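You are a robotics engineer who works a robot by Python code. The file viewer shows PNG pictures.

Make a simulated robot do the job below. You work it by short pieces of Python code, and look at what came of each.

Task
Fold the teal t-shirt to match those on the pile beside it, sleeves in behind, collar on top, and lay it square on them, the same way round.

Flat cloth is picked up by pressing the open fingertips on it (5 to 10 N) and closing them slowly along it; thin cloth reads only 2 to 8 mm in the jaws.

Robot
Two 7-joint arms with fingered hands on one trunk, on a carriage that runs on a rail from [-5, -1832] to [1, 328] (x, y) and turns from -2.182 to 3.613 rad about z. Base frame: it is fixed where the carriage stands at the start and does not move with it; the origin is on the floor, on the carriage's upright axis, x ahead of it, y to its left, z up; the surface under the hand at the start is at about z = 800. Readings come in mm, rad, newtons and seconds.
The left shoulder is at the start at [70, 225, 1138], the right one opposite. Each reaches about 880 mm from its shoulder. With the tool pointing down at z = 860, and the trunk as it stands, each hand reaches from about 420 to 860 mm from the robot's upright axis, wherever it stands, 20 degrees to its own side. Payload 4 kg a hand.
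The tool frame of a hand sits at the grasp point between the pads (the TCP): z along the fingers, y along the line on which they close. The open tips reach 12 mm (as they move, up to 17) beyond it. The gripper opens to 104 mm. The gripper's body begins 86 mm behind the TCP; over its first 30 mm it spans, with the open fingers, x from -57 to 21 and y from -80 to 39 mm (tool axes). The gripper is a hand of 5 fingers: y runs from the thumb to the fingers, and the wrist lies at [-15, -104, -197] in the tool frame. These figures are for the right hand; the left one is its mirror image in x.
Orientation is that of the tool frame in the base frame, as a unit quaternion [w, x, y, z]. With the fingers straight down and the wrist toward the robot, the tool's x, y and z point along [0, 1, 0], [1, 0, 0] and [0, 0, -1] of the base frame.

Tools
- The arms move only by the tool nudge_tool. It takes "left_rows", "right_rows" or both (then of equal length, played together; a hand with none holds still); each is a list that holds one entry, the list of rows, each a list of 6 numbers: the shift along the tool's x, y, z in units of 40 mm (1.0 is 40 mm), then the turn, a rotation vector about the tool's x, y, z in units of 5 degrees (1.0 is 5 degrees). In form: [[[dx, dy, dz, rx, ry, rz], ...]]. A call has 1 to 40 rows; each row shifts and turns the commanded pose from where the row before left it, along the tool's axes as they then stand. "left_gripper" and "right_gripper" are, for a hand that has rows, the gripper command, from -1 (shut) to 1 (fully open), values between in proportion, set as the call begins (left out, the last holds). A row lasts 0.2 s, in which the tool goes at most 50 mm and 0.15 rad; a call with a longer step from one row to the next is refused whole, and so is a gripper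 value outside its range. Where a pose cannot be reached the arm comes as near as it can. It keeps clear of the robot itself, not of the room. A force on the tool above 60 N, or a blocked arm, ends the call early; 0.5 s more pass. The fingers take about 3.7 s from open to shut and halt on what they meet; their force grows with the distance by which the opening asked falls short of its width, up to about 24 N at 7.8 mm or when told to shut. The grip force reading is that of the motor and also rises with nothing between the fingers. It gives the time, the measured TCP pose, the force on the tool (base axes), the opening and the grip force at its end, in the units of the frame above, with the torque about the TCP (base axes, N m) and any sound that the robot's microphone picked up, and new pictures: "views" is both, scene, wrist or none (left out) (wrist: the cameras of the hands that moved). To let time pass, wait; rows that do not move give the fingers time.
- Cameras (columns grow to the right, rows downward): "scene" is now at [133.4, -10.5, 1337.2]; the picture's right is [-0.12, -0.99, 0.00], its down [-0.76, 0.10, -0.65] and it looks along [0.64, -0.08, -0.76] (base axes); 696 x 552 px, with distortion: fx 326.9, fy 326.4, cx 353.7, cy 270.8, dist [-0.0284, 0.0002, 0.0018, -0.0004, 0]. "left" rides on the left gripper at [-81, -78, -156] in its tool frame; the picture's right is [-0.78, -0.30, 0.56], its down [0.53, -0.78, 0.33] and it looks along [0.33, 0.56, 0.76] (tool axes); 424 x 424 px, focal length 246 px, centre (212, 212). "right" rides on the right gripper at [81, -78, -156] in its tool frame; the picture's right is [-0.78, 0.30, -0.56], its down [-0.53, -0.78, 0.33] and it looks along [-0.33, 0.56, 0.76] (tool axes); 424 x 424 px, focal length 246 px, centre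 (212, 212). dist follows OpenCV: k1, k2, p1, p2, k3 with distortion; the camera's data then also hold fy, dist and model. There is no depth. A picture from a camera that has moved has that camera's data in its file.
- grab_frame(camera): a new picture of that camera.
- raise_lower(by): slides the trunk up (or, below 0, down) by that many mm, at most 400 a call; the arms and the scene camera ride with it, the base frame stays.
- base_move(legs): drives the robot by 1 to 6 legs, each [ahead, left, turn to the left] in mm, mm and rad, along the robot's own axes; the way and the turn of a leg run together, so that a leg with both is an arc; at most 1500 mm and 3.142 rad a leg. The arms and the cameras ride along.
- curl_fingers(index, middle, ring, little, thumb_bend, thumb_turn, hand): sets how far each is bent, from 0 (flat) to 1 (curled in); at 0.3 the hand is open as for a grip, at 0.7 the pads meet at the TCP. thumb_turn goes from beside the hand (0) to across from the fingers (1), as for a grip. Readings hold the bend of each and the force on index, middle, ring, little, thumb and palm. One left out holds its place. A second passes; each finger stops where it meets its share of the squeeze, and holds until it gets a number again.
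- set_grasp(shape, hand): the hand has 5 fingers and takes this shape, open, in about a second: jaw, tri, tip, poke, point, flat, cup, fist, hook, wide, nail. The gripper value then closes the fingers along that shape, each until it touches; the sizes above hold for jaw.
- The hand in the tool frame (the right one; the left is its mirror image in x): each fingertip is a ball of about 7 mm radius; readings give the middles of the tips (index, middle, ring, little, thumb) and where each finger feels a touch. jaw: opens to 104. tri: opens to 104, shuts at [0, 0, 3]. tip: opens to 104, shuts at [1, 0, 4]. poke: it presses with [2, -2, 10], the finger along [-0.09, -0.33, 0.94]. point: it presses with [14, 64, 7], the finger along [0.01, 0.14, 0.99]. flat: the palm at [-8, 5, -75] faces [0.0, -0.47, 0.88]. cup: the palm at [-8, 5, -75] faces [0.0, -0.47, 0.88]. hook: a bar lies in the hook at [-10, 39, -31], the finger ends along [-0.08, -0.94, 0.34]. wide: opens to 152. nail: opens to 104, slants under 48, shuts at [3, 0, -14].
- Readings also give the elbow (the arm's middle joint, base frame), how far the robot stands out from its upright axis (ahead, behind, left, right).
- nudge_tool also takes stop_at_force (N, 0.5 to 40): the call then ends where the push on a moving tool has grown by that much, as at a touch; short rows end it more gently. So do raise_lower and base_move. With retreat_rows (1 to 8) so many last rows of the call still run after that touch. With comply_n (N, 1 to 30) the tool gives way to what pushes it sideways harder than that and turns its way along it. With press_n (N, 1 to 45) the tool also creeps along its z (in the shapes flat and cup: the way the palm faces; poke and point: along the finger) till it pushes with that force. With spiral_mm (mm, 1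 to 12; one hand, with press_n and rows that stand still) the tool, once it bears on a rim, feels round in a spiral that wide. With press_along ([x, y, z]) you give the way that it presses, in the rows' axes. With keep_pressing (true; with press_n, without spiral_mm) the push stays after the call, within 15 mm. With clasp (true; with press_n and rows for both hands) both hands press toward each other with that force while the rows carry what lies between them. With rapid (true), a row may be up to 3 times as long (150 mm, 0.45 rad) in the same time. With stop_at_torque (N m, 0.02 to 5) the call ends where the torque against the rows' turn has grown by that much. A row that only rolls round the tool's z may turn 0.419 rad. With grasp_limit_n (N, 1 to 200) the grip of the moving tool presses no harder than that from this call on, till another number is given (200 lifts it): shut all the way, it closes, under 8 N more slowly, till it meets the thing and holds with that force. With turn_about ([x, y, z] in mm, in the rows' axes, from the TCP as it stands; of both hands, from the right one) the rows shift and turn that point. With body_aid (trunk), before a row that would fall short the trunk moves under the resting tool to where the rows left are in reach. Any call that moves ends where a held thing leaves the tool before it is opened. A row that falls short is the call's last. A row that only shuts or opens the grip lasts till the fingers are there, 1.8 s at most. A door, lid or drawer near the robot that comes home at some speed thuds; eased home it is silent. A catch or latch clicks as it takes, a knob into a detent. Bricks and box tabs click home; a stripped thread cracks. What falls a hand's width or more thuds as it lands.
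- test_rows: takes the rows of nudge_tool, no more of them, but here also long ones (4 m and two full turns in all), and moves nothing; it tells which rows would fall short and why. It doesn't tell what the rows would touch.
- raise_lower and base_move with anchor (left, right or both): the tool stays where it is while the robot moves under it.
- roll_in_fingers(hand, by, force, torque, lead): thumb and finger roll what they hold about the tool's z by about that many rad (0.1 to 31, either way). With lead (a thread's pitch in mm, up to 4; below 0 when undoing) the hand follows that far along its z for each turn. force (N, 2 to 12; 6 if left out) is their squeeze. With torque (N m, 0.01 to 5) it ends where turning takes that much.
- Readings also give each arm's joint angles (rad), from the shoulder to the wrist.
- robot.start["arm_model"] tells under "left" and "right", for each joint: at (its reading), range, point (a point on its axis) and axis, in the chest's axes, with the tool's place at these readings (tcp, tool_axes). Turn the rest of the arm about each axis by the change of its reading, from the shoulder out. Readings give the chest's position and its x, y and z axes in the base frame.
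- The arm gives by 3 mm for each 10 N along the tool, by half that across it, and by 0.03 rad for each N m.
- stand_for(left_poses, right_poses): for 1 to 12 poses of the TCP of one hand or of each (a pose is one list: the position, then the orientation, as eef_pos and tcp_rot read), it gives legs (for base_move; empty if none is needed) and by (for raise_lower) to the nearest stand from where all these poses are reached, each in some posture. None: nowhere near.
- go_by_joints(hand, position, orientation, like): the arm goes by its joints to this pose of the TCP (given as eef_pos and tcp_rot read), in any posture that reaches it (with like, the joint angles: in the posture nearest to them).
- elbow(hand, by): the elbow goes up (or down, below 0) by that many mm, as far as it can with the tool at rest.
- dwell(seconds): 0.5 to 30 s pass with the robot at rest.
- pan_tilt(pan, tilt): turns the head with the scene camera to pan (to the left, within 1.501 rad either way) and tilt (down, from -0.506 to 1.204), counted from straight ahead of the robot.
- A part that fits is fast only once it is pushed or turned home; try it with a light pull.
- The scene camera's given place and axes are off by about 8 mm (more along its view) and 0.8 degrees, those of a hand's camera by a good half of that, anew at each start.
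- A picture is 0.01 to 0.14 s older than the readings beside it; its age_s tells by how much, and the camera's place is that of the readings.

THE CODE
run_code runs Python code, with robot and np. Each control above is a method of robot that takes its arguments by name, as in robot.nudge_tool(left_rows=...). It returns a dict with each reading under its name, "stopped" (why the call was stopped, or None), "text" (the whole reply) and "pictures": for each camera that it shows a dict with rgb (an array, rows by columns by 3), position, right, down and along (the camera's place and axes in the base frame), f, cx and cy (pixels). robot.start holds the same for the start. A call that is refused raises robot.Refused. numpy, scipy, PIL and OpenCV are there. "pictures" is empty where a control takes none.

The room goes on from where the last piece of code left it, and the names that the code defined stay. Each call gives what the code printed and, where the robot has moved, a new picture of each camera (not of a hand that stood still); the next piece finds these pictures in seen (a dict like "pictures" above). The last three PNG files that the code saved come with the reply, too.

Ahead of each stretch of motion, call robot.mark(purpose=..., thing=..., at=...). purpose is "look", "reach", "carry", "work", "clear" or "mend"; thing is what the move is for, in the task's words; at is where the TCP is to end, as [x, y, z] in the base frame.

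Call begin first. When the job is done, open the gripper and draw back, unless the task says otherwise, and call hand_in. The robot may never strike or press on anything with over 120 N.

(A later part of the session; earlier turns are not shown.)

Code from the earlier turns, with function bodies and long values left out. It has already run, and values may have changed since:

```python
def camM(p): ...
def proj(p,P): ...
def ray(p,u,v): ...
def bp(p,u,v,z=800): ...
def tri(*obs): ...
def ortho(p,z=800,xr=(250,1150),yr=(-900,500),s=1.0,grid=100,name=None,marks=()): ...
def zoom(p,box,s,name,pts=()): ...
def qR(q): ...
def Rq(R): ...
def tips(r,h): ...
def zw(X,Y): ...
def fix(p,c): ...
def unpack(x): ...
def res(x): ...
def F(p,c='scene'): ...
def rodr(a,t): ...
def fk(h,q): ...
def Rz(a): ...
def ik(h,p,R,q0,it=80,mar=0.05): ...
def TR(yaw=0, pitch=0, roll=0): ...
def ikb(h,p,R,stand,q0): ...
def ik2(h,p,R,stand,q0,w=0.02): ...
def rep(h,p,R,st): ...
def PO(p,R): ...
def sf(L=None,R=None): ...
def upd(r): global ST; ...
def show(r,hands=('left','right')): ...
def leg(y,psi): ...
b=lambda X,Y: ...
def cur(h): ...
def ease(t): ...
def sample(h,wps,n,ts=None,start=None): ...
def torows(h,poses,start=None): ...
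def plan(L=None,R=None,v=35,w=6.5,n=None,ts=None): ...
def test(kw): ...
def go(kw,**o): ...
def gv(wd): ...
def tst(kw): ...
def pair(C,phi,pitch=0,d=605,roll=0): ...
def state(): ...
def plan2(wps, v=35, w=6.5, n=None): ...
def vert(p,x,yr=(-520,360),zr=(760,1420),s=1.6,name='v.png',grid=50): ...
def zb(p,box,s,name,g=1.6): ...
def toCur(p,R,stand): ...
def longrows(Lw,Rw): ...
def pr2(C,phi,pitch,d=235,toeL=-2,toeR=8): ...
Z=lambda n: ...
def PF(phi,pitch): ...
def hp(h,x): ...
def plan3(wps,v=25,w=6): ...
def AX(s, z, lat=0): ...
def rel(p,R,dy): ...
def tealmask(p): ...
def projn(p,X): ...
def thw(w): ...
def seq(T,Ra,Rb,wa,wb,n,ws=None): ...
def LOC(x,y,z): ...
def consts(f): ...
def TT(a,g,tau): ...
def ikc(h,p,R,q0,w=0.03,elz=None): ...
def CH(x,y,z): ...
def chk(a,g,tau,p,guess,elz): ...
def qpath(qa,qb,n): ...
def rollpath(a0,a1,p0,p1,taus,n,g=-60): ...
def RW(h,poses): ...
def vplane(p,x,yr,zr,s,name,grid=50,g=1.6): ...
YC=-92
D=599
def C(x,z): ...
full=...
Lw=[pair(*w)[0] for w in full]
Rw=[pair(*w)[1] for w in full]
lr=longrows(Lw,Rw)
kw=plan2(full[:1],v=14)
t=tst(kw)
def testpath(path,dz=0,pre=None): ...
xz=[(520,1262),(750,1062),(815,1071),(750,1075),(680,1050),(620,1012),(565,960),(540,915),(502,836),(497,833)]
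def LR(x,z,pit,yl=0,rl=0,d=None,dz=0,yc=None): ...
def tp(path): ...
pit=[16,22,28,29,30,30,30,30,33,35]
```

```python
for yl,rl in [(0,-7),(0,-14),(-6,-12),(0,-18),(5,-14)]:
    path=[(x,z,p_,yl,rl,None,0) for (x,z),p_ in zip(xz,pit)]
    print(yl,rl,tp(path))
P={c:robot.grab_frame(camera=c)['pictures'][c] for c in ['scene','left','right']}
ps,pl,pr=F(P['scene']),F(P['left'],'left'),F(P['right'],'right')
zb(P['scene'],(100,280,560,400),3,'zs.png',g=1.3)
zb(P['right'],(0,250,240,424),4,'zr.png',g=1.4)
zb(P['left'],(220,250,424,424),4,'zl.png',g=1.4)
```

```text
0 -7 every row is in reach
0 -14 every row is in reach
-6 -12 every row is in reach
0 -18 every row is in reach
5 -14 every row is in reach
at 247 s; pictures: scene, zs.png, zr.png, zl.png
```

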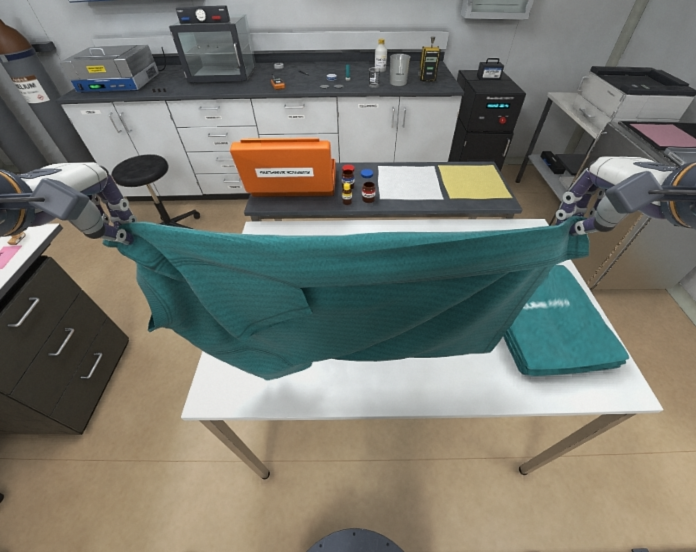

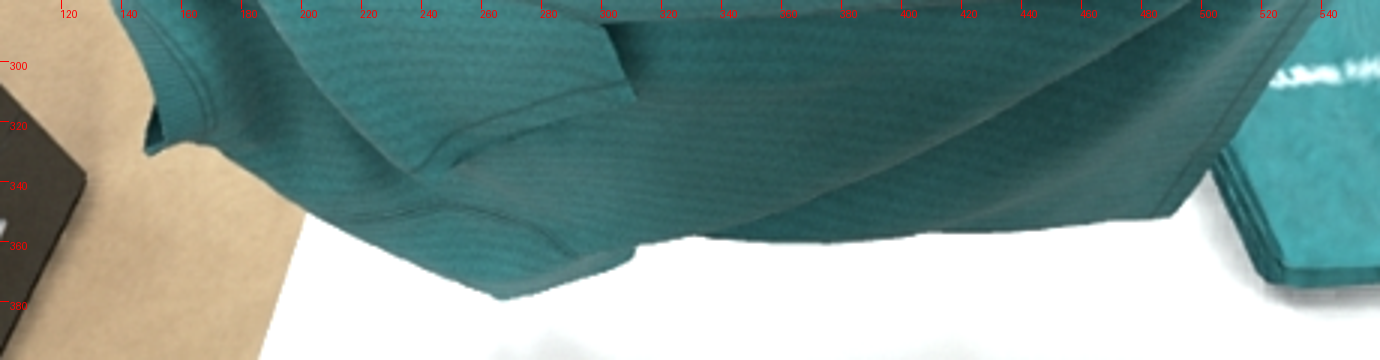

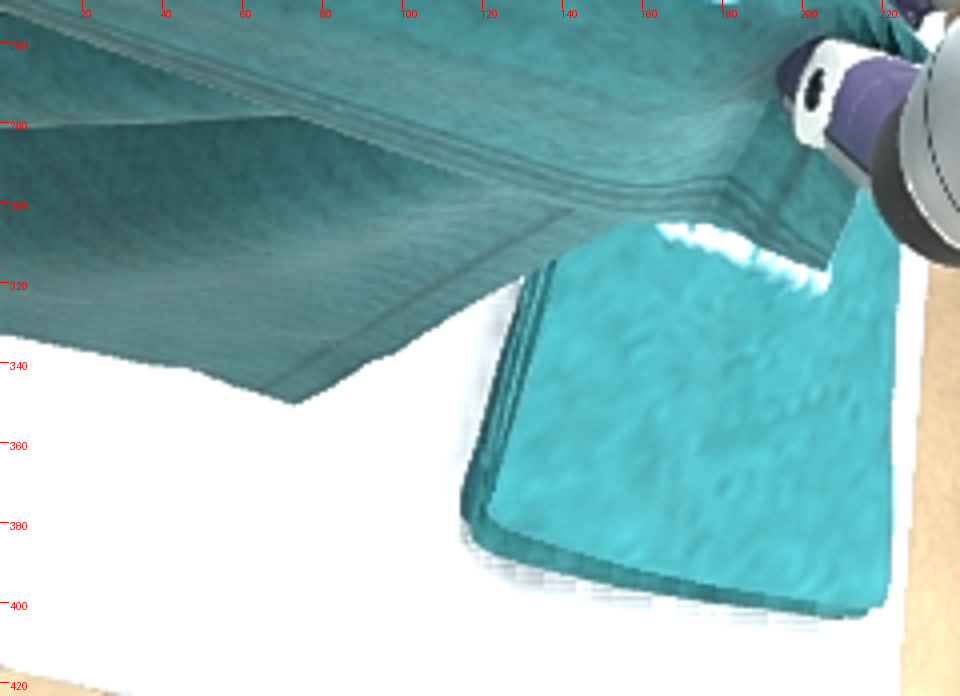

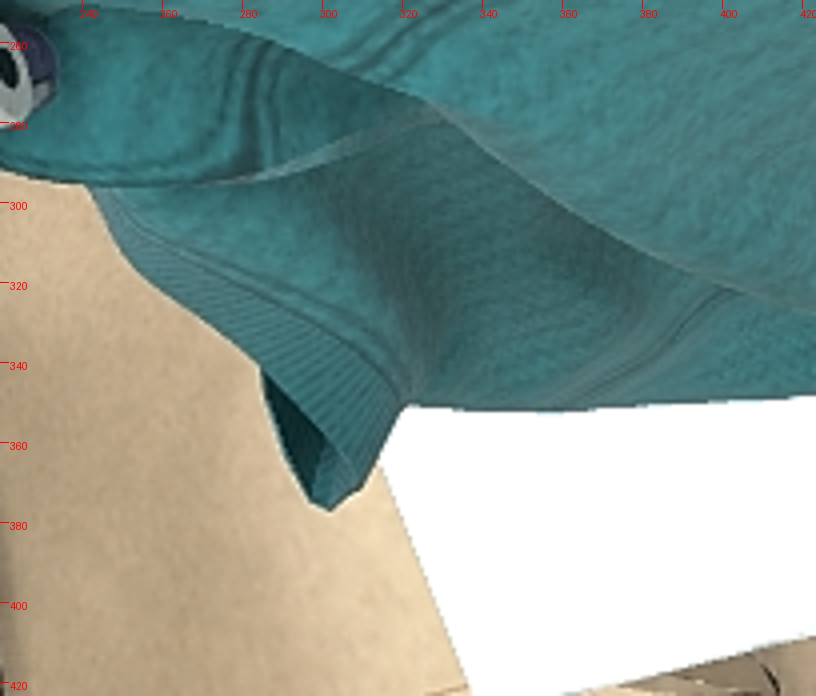

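```python
print('hem corner',tri((ps,489.5,351.5),(pr,73,350)))
print('collar tip',tri((ps,149,330.5),(pl,301,377)))
for z in [802,815,830]: print('sleeve tip',z,bp(ps,266.5,379,z))
for z in [890,905,920]: print('armpit',z,bp(ps,311,362,z),'mid edge',bp(ps,375,360,z))
```

```text
hem corner (array([ 476.295, -390.636,  956.755]), [0.2, 0.2])
collar tip (array([ 416.29 ,  231.365, 1148.21 ]), [0.3, 0.3])
sleeve tip 802 [490.022 124.133 802.   ]
sleeve tip 815 [484.176 120.517 815.   ]
sleeve tip 830 [477.431 116.343 830.   ]
armpit 890 [490.997   2.646 890.   ] mid edge [ 494.363 -146.579  890.   ]
armpit 905 [483.387   0.54  905.   ] mid edge [ 486.682 -145.504  905.   ]
armpit 920 [475.778  -1.566 920.   ] mid edge [ 479.   -144.43  920.  ]
at 247 s; pictures: none, as the robot has not moved
```

```python
def planLR(path,v=30,w=6):
    W=[LR(*x) for x in path]
    return plan(L=[x[0] for x in W],R=[x[1] for x in W],v=v,w=w)
D=601
p1=[(530,1280,16,0,-4),(640,1175,19,0,-9),(750,1078,23,0,-11),(820,1066,27,0,-11)]
kw=planLR(p1,v=26)
t=tst(kw); print(t,len(kw['left_rows'][0]))
print(tp(p1+[(x,z,p_,0,-11) for (x,z),p_ in list(zip(xz,pit))[3:]]))
if 'every' in t:
    r=go(kw,views='both')
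    P={c:robot.grab_frame(camera=c)['pictures'][c] for c in ['scene']}
    ortho(F(P['scene']),z=804,xr=(400,950),yr=(-520,330),s=1.6,grid=50,name='o.png')
```

```text
every row is in reach 24
every row is in reach
t 252.1 stopped: None base [-4.5, -92.8, 0.005] chest [-0.3, -89.9, 1390.6]
  left [819.5, 210.1, 1065.4] F [-0.2, -1.1, -1.1] w 0.0 gf 24.0 ff [0.1, 0.0, 0.1, 0.0, 0.0, 0.0] q [ 1.31  0.6  -1.76  0.84 -2.47  0.08 -1.96]
  right [820.1, -392.6, 1065.6] F [-0.2, -0.3, 0.9] w 0.0 gf 23.6 ff [0.1, 0.0, 0.0, 0.0, 0.0, 0.0] q [ 1.24  0.61 -1.57  0.94  0.37 -0.34  1.22]
at 253 s; pictures: scene, right, left, o.png
```

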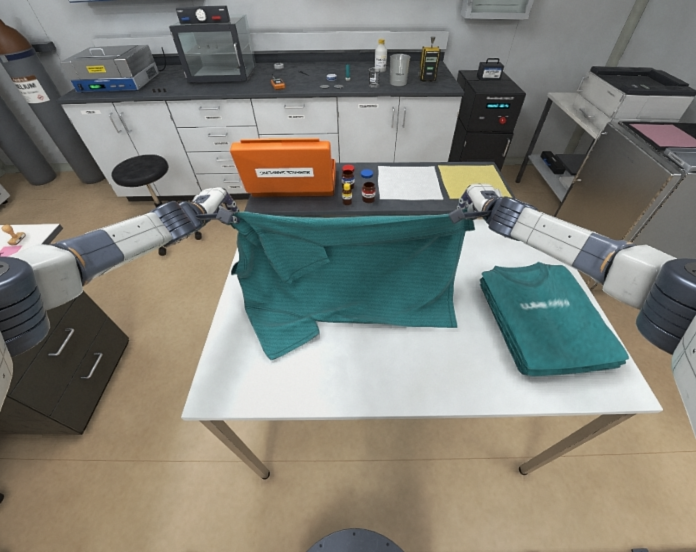

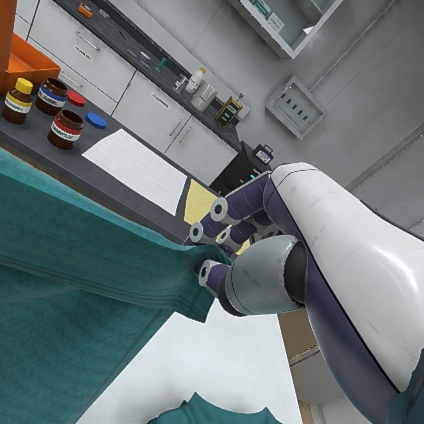

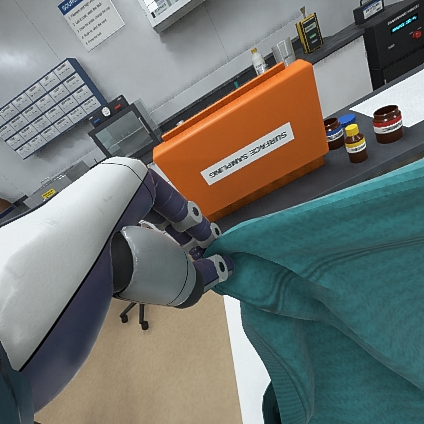

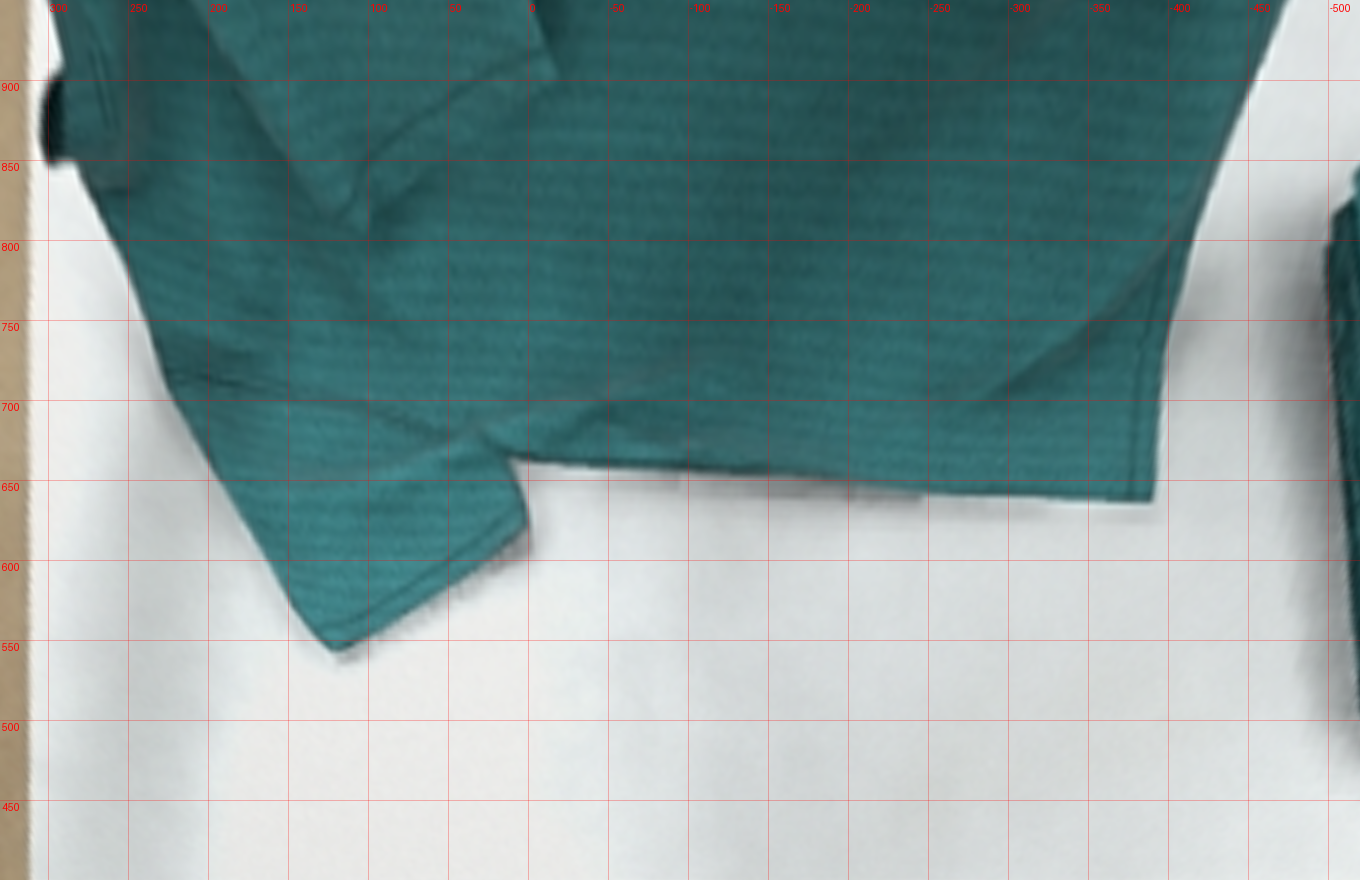

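```python
rel=[(20,266,28),(-55,246,29),(-112,198,30),(-145,138,30),(-178,84,31),(-212,52,32),(-232,38,33)]
FH,FS=748,772
def LR2(dx,dz,pit,d=599,sS=230/247):
    xh=FH+dx; xs=FS+dx*sS
    zs=805+(dz*sS if dz>100 else dz*(1-(1-sS)*dz/100)); zh=805+dz
    if dz>255: zs=805+dz-10
    dy=np.sqrt(d*d-(xs-xh)**2-(zs-zh)**2); ph=-np.degrees(np.arctan2(xs-xh,dy))
    return (np.array([xs,YC+dy/2,zs]),TR(ph,pit,-11)),(np.array([xh,YC-dy/2,zh]),TR(ph,pit,0))
W=[LR2(*x,d=601) for x in rel]
for w_ in W: print(np.round(w_[0][0]),np.round(w_[1][0]))
kw=plan(L=[x[0] for x in W],R=[x[1] for x in W],v=24,w=6)
t=tst(kw); print(t,len(kw['left_rows'][0]))
Wf=W+[LR2(-255,28,35,d=601)]
print(tst(longrows([x[0] for x in Wf],[x[1] for x in Wf])))
```

```text
[ 791.  208. 1061.] [ 768. -392. 1071.]
[ 721.  208. 1034.] [ 693. -392. 1051.]
[668. 208. 989.] [ 636. -392. 1003.]
[637. 208. 934.] [ 603. -392.  943.]
[606. 208. 884.] [ 570. -392.  889.]
[575. 208. 855.] [ 536. -392.  857.]
[556. 208. 842.] [ 516. -392.  843.]
every row is in reach 24
every row is in reach
at 253 s; pictures: scene
```

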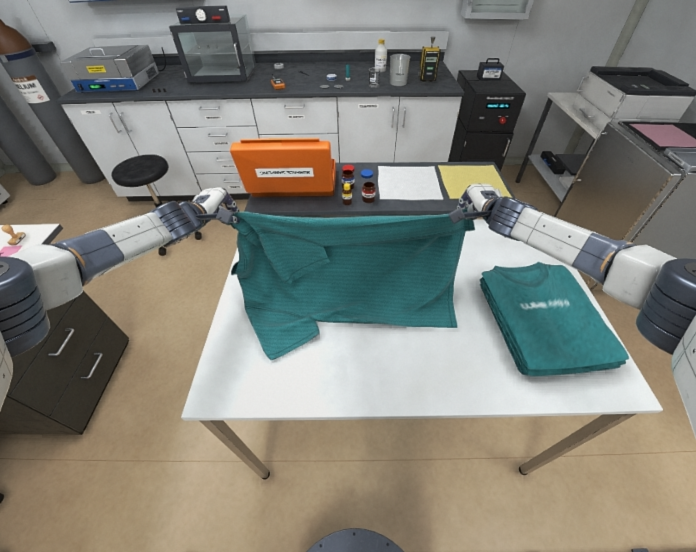

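```python
def LR3(dx,dz,pit,sy,d=601):
    a,b=LR2(dx,dz,pit,d=d)
    return (a[0]+[0,sy,0],a[1]),(b[0]+[0,sy,0],b[1])
W=[LR3(*x,sy) for x,sy in zip(rel,[3,7,11,14,17,19,20])]
kw=plan(L=[x[0] for x in W],R=[x[1] for x in W],v=24,w=6)
t=tst(kw); print(t,len(kw['left_rows'][0]))
Wf=W+[LR3(-255,28,35,20)]
t2=tst(longrows([x[0] for x in Wf],[x[1] for x in Wf])); print(t2)
if 'every' in t and 'every' in t2:
    robot.mark(purpose='work',thing='teal t-shirt: fold it back over its side flap, sleeves behind',at=list(W[-1][0][0]))
    r=go(kw,views='both')
    P={c:robot.grab_frame(camera=c)['pictures'][c] for c in ['scene']}
    ortho(F(P['scene']),z=812,xr=(400,900),yr=(-480,350),s=1.6,grid=50,name='o.png')
```

```text
every row is in reach 24
every row is in reach
t 258.0 stopped: None base [-4.5, -92.8, 0.005] chest [-0.5, -89.9, 1390.2]
  left [556.8, 226.9, 842.0] F [-0.5, -0.5, -0.6] w 0.0 gf 23.9 ff [0.1, 0.0, 0.0, 0.0, 0.1, 0.1] q [ 0.04  0.63 -0.47  1.25 -2.72 -0.16 -2.75]
  right [515.7, -373.1, 843.1] F [0.1, -0.7, 1.5] w 0.0 gf 24.7 ff [0.0, 0.0, 0.0, 0.0, 0.0, 0.1] q [ 0.41  0.84 -1.41  1.51 -0.93 -0.92  2.19]
at 258 s; pictures: scene, right, left, o.png
```

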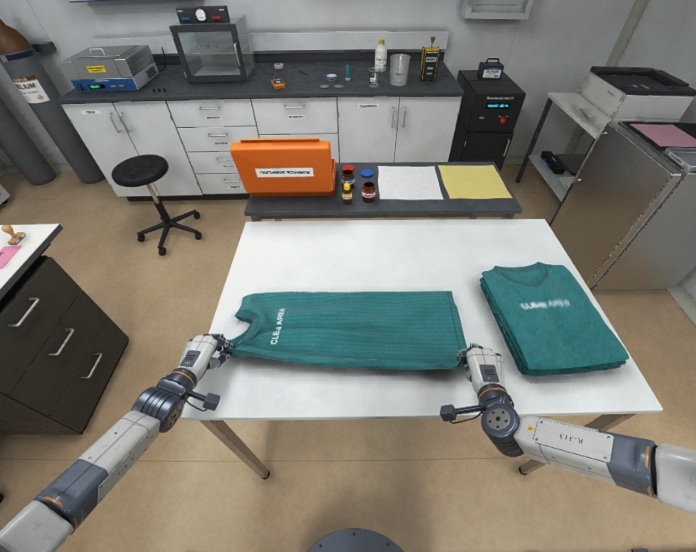

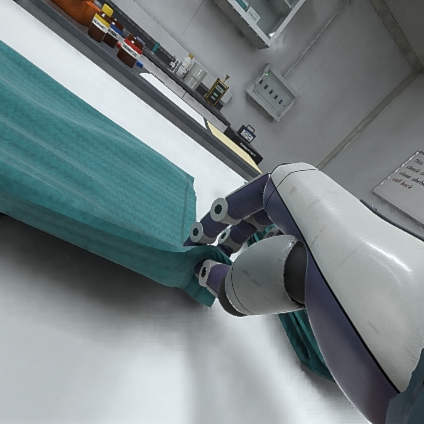

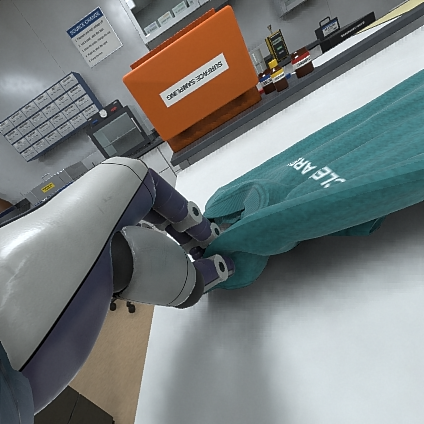

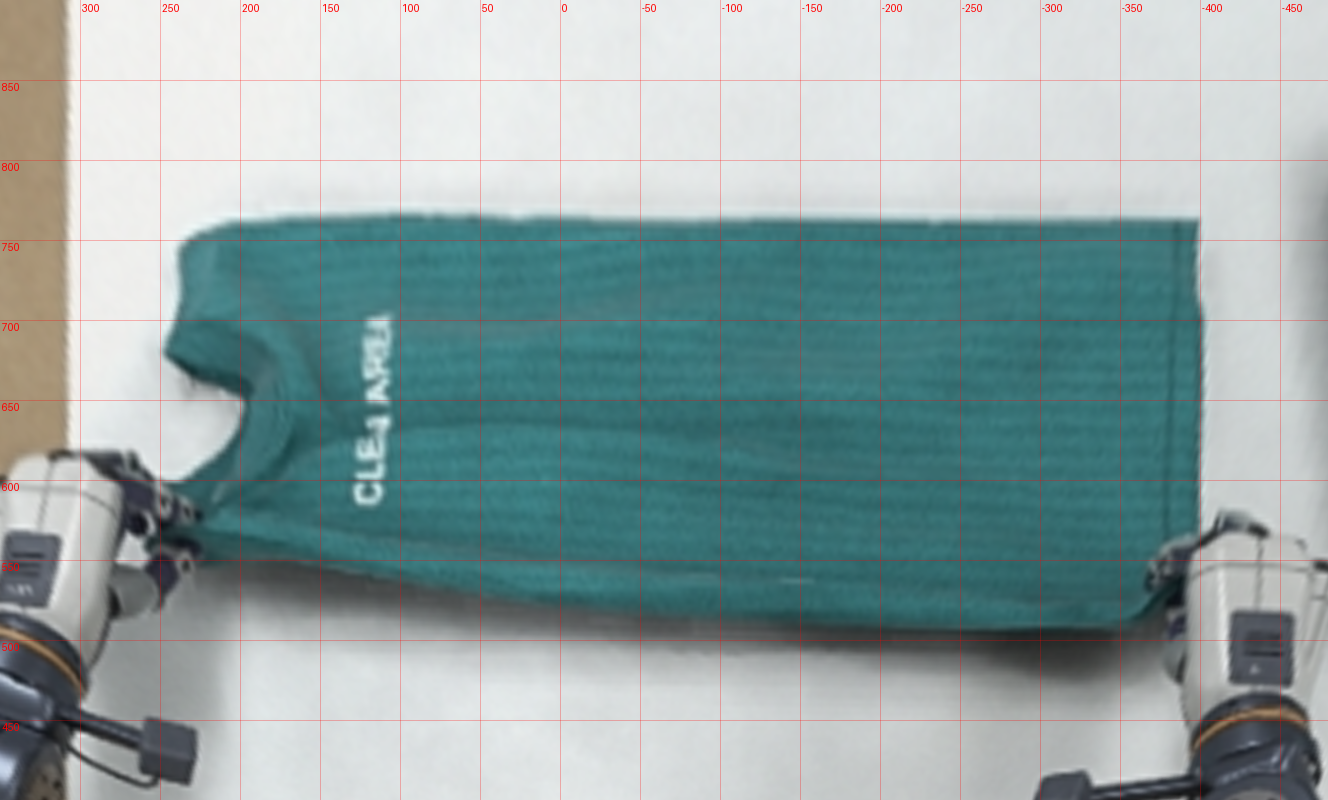

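```python
P={c:robot.grab_frame(camera=c)['pictures'][c] for c in ['scene','left','right']}
zb(P['scene'],(200,275,340,385),8,'zs.png',g=1.6)
zb(P['left'],(180,80,424,310),5,'zl.png',g=1.8)
zb(P['right'],(0,30,260,330),4,'zr.png',g=1.6)
```

```text
at 258 s; pictures: zs.png, zl.png, zr.png
```

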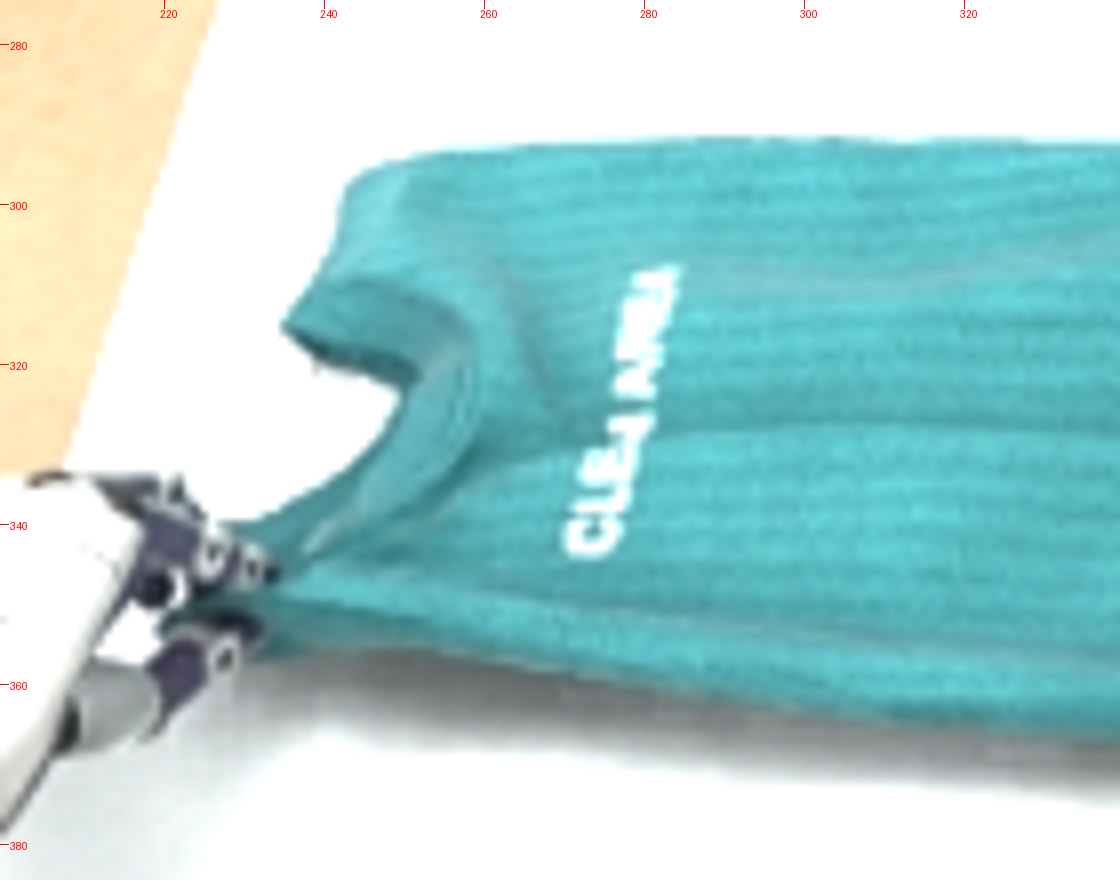

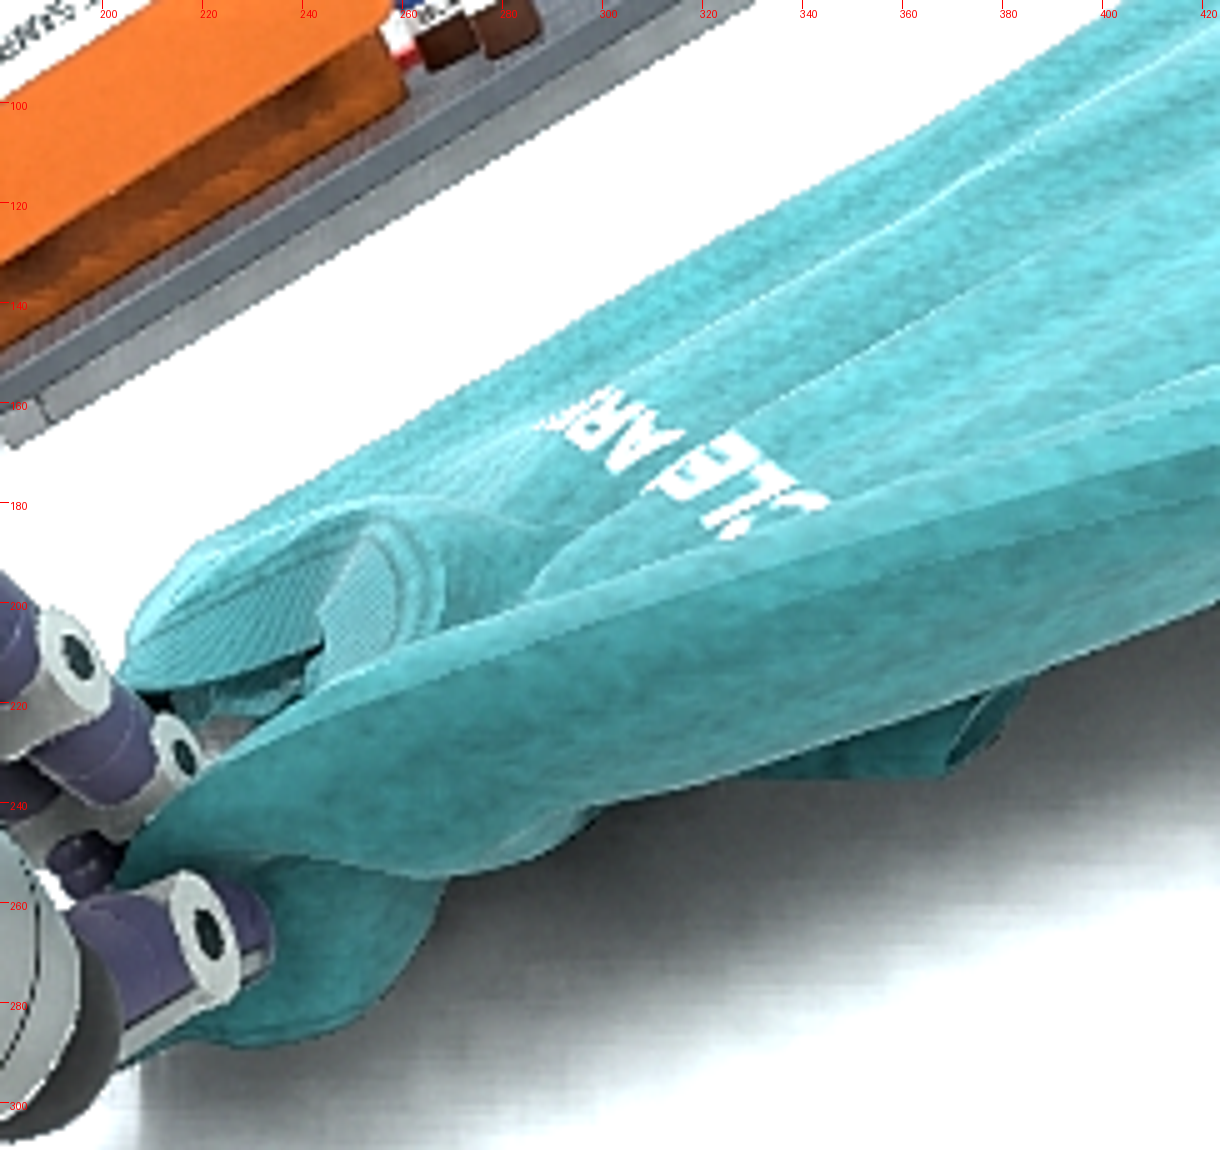

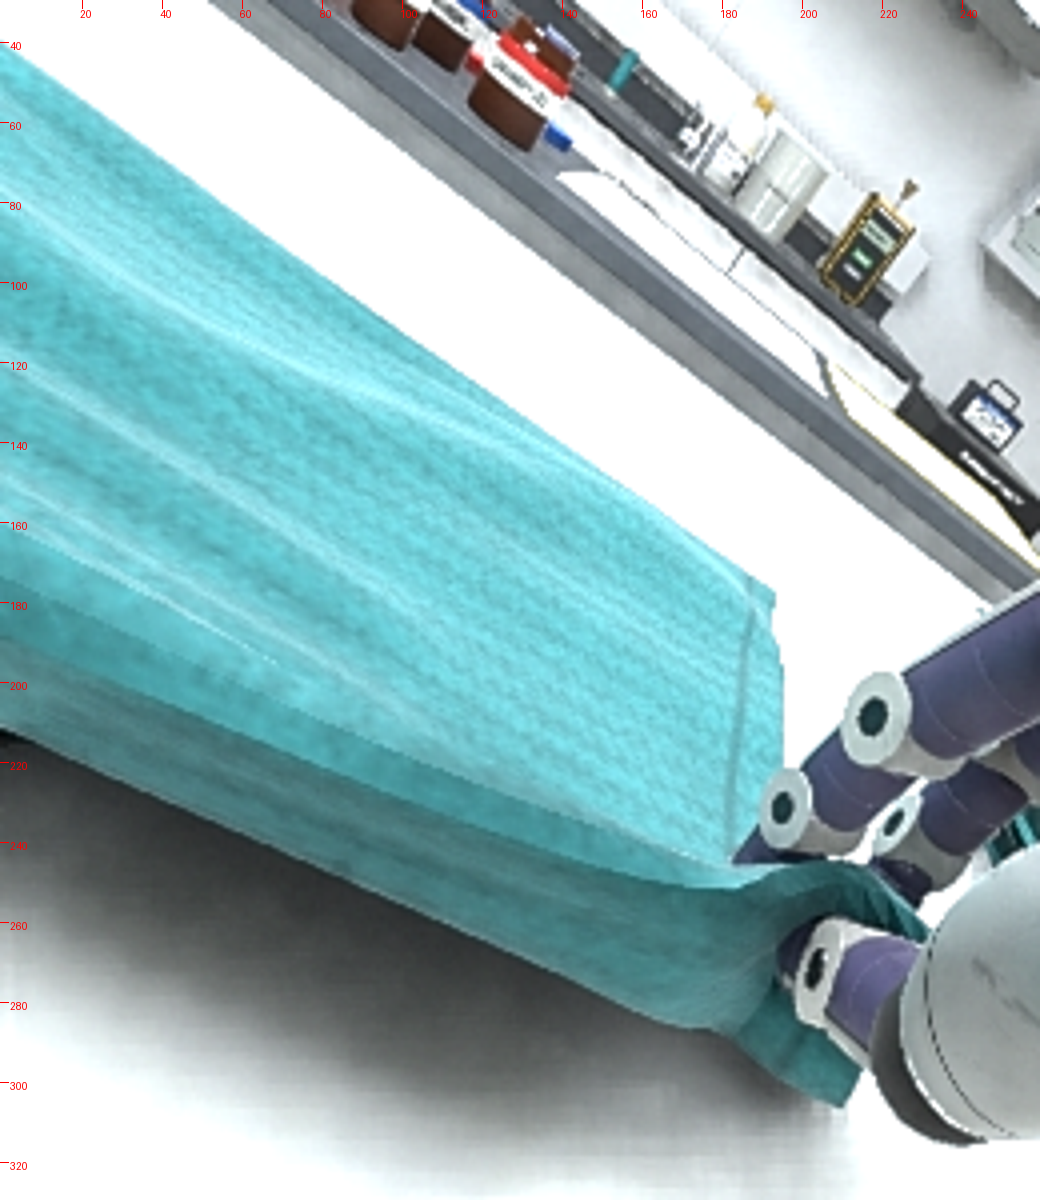

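```python
Lw=[(np.array([517,228,837.]),TR(-1,33,-11))]; Rw=[(np.array([503,-373,835.]),TR(-1,34,0))]
kw=plan(L=Lw,R=Rw,v=10,w=5)
t=tst(kw); print(t,len(kw['left_rows'][0]))
if 'every' in t:
    r=go(kw,views='both')
    P={c:robot.grab_frame(camera=c)['pictures'][c] for c in ['scene','left']}
    ortho(F(P['scene']),z=812,xr=(400,900),yr=(-480,350),s=1.6,grid=50,name='o.png')
    zb(P['left'],(180,80,424,310),5,'zl.png',g=1.8)
```

```text
every row is in reach 6
t 260.0 stopped: None base [-4.5, -92.8, 0.005] chest [-0.2, -90.0, 1390.9]
  left [516.8, 228.4, 836.6] F [-0.4, -0.4, -0.7] w 0.0 gf 23.9 ff [0.0, 0.0, 0.1, 0.0, 0.0, 0.2] q [-0.12  0.58 -0.33  1.35 -2.73 -0.15 -2.82]
  right [503.0, -372.7, 834.9] F [0.4, -0.8, 1.8] w 0.0 gf 23.7 ff [0.0, 0.0, 0.1, 0.0, 0.0, 0.0] q [ 0.4   0.85 -1.45  1.48 -1.03 -0.92  2.28]
at 260 s; pictures: scene, right, left, o.png, zl.png
```

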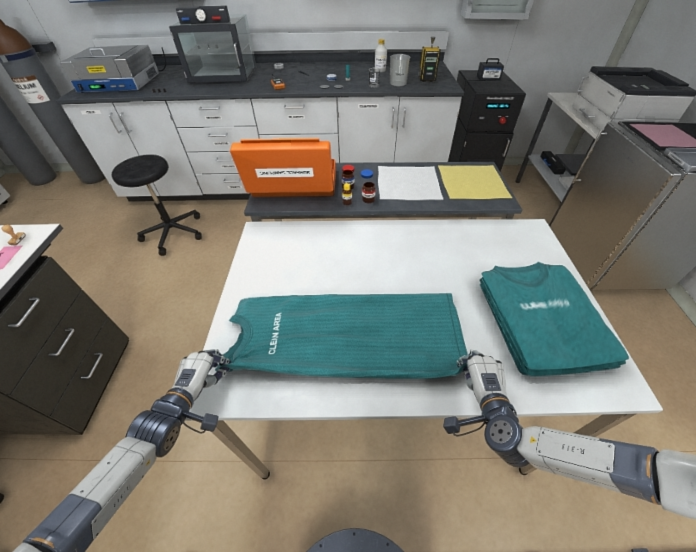

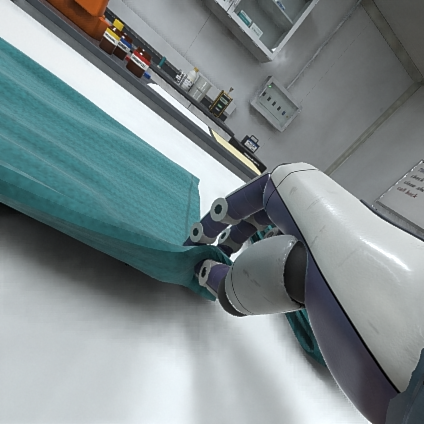

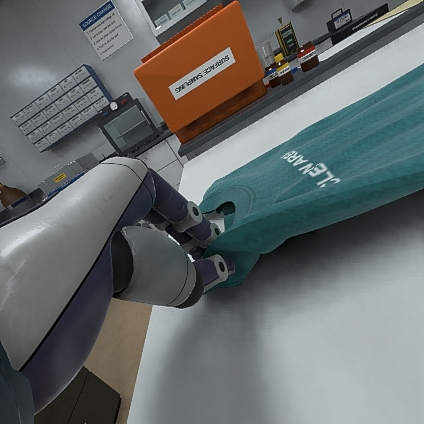

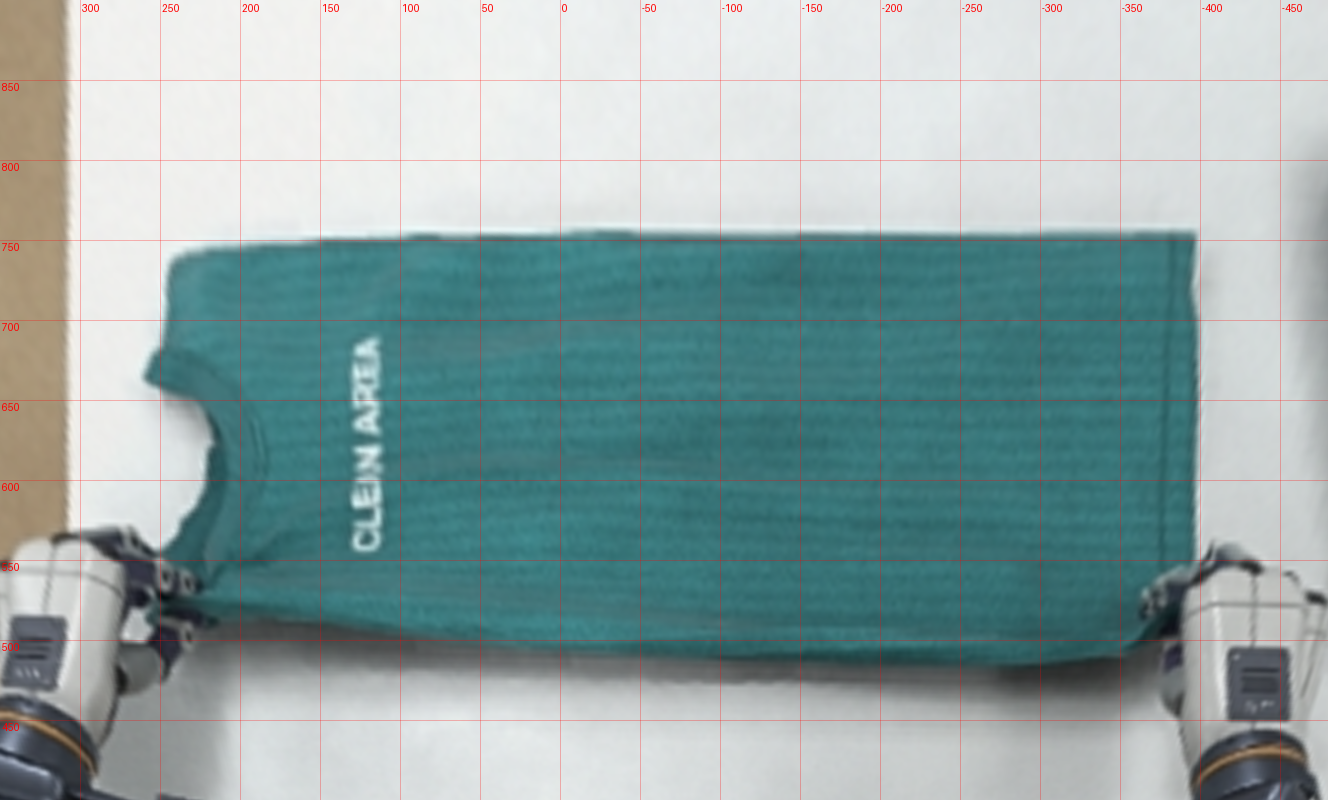

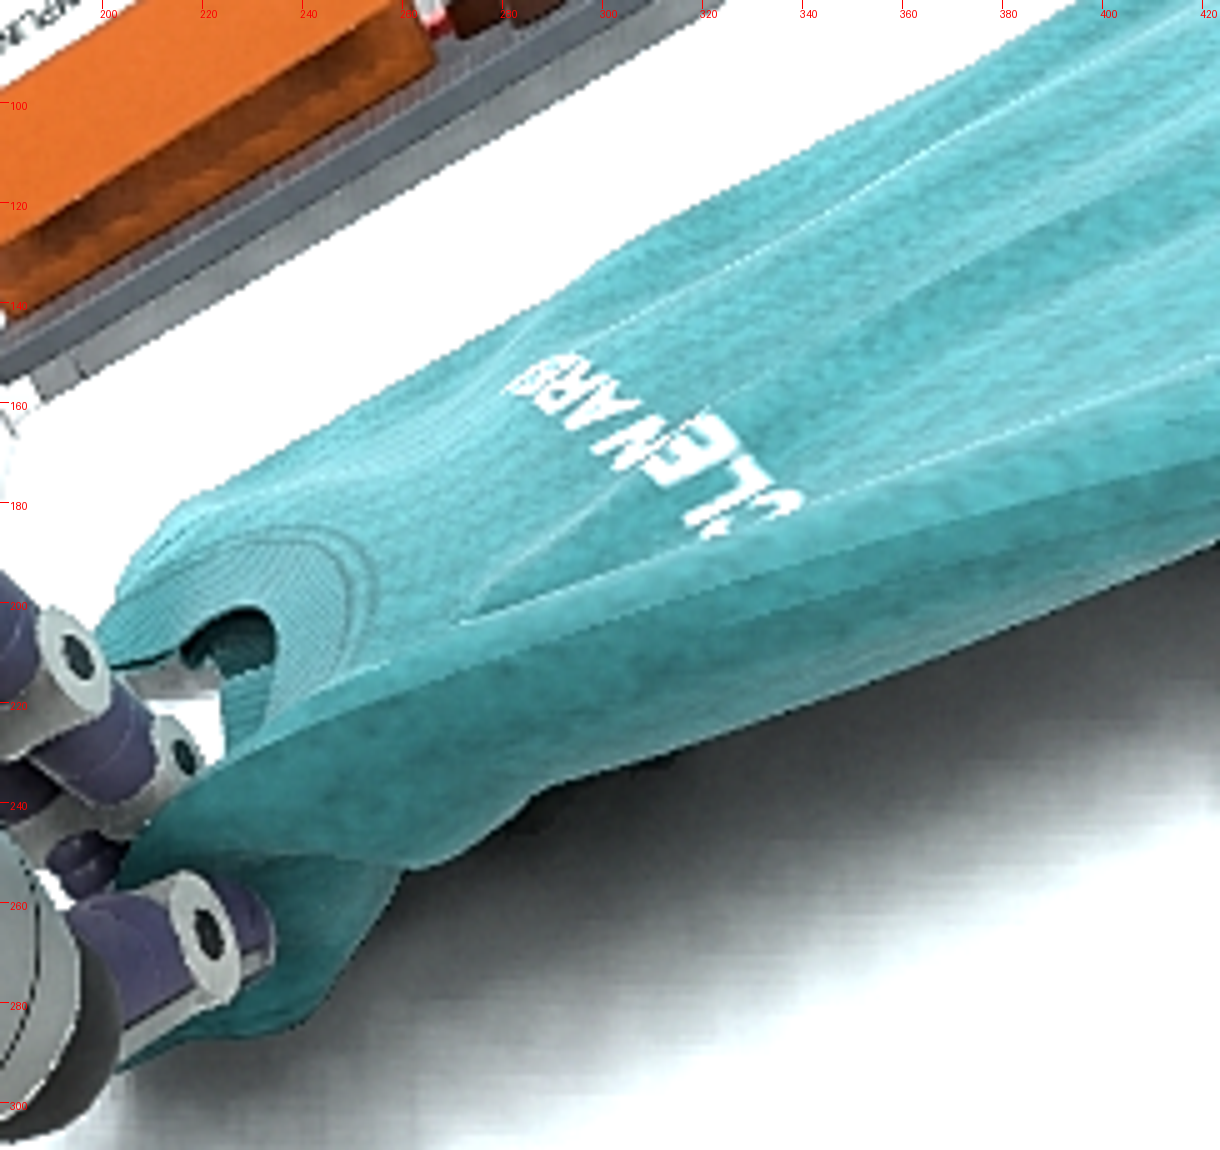

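```python
Lw=[(np.array([496,229,833.]),TR(0,33,-11))]; Rw=[(np.array([502,-372.7,833.]),TR(0,35,0))]
kw=plan(L=Lw,R=Rw,v=8,w=5)
t=tst(kw); print(t,len(kw['left_rows'][0]))
L2=Lw+[(np.array([465,235,833.]),TR(0,33,-11)),(np.array([440,238,905.]),TR(0,28,-11))]; R2=Rw+[(np.array([470,-376,833.]),TR(0,35,0)),(np.array([445,-378,905.]),TR(0,30,0))]
print(tst(longrows(L2,R2)))
if 'every' in t:
    r=go(kw,views='both')
    P={c:robot.grab_frame(camera=c)['pictures'][c] for c in ['scene','left']}
    ortho(F(P['scene']),z=812,xr=(400,900),yr=(-480,350),s=1.6,grid=50,name='o.png')
    zb(P['left'],(180,80,424,310),5,'zl.png',g=1.8)
```

```text
every row is in reach 4
every row is in reach
t 261.5 stopped: None base [-4.5, -92.8, 0.005] chest [-0.4, -90.1, 1390.9]
  left [495.8, 228.9, 833.0] F [-0.3, -0.8, -1.0] w 0.0 gf 24.1 ff [0.1, 0.0, 0.0, 0.0, 0.0, 0.1] q [-0.19  0.56 -0.28  1.39 -2.74 -0.15 -2.85]
  right [502.2, -372.8, 833.1] F [-0.1, -1.0, 1.5] w 0.0 gf 24.2 ff [0.0, 0.1, 0.1, 0.1, 0.0, 0.0] q [ 0.4   0.85 -1.46  1.46 -1.09 -0.91  2.33]
at 262 s; pictures: scene, left, o.png, zl.png
```

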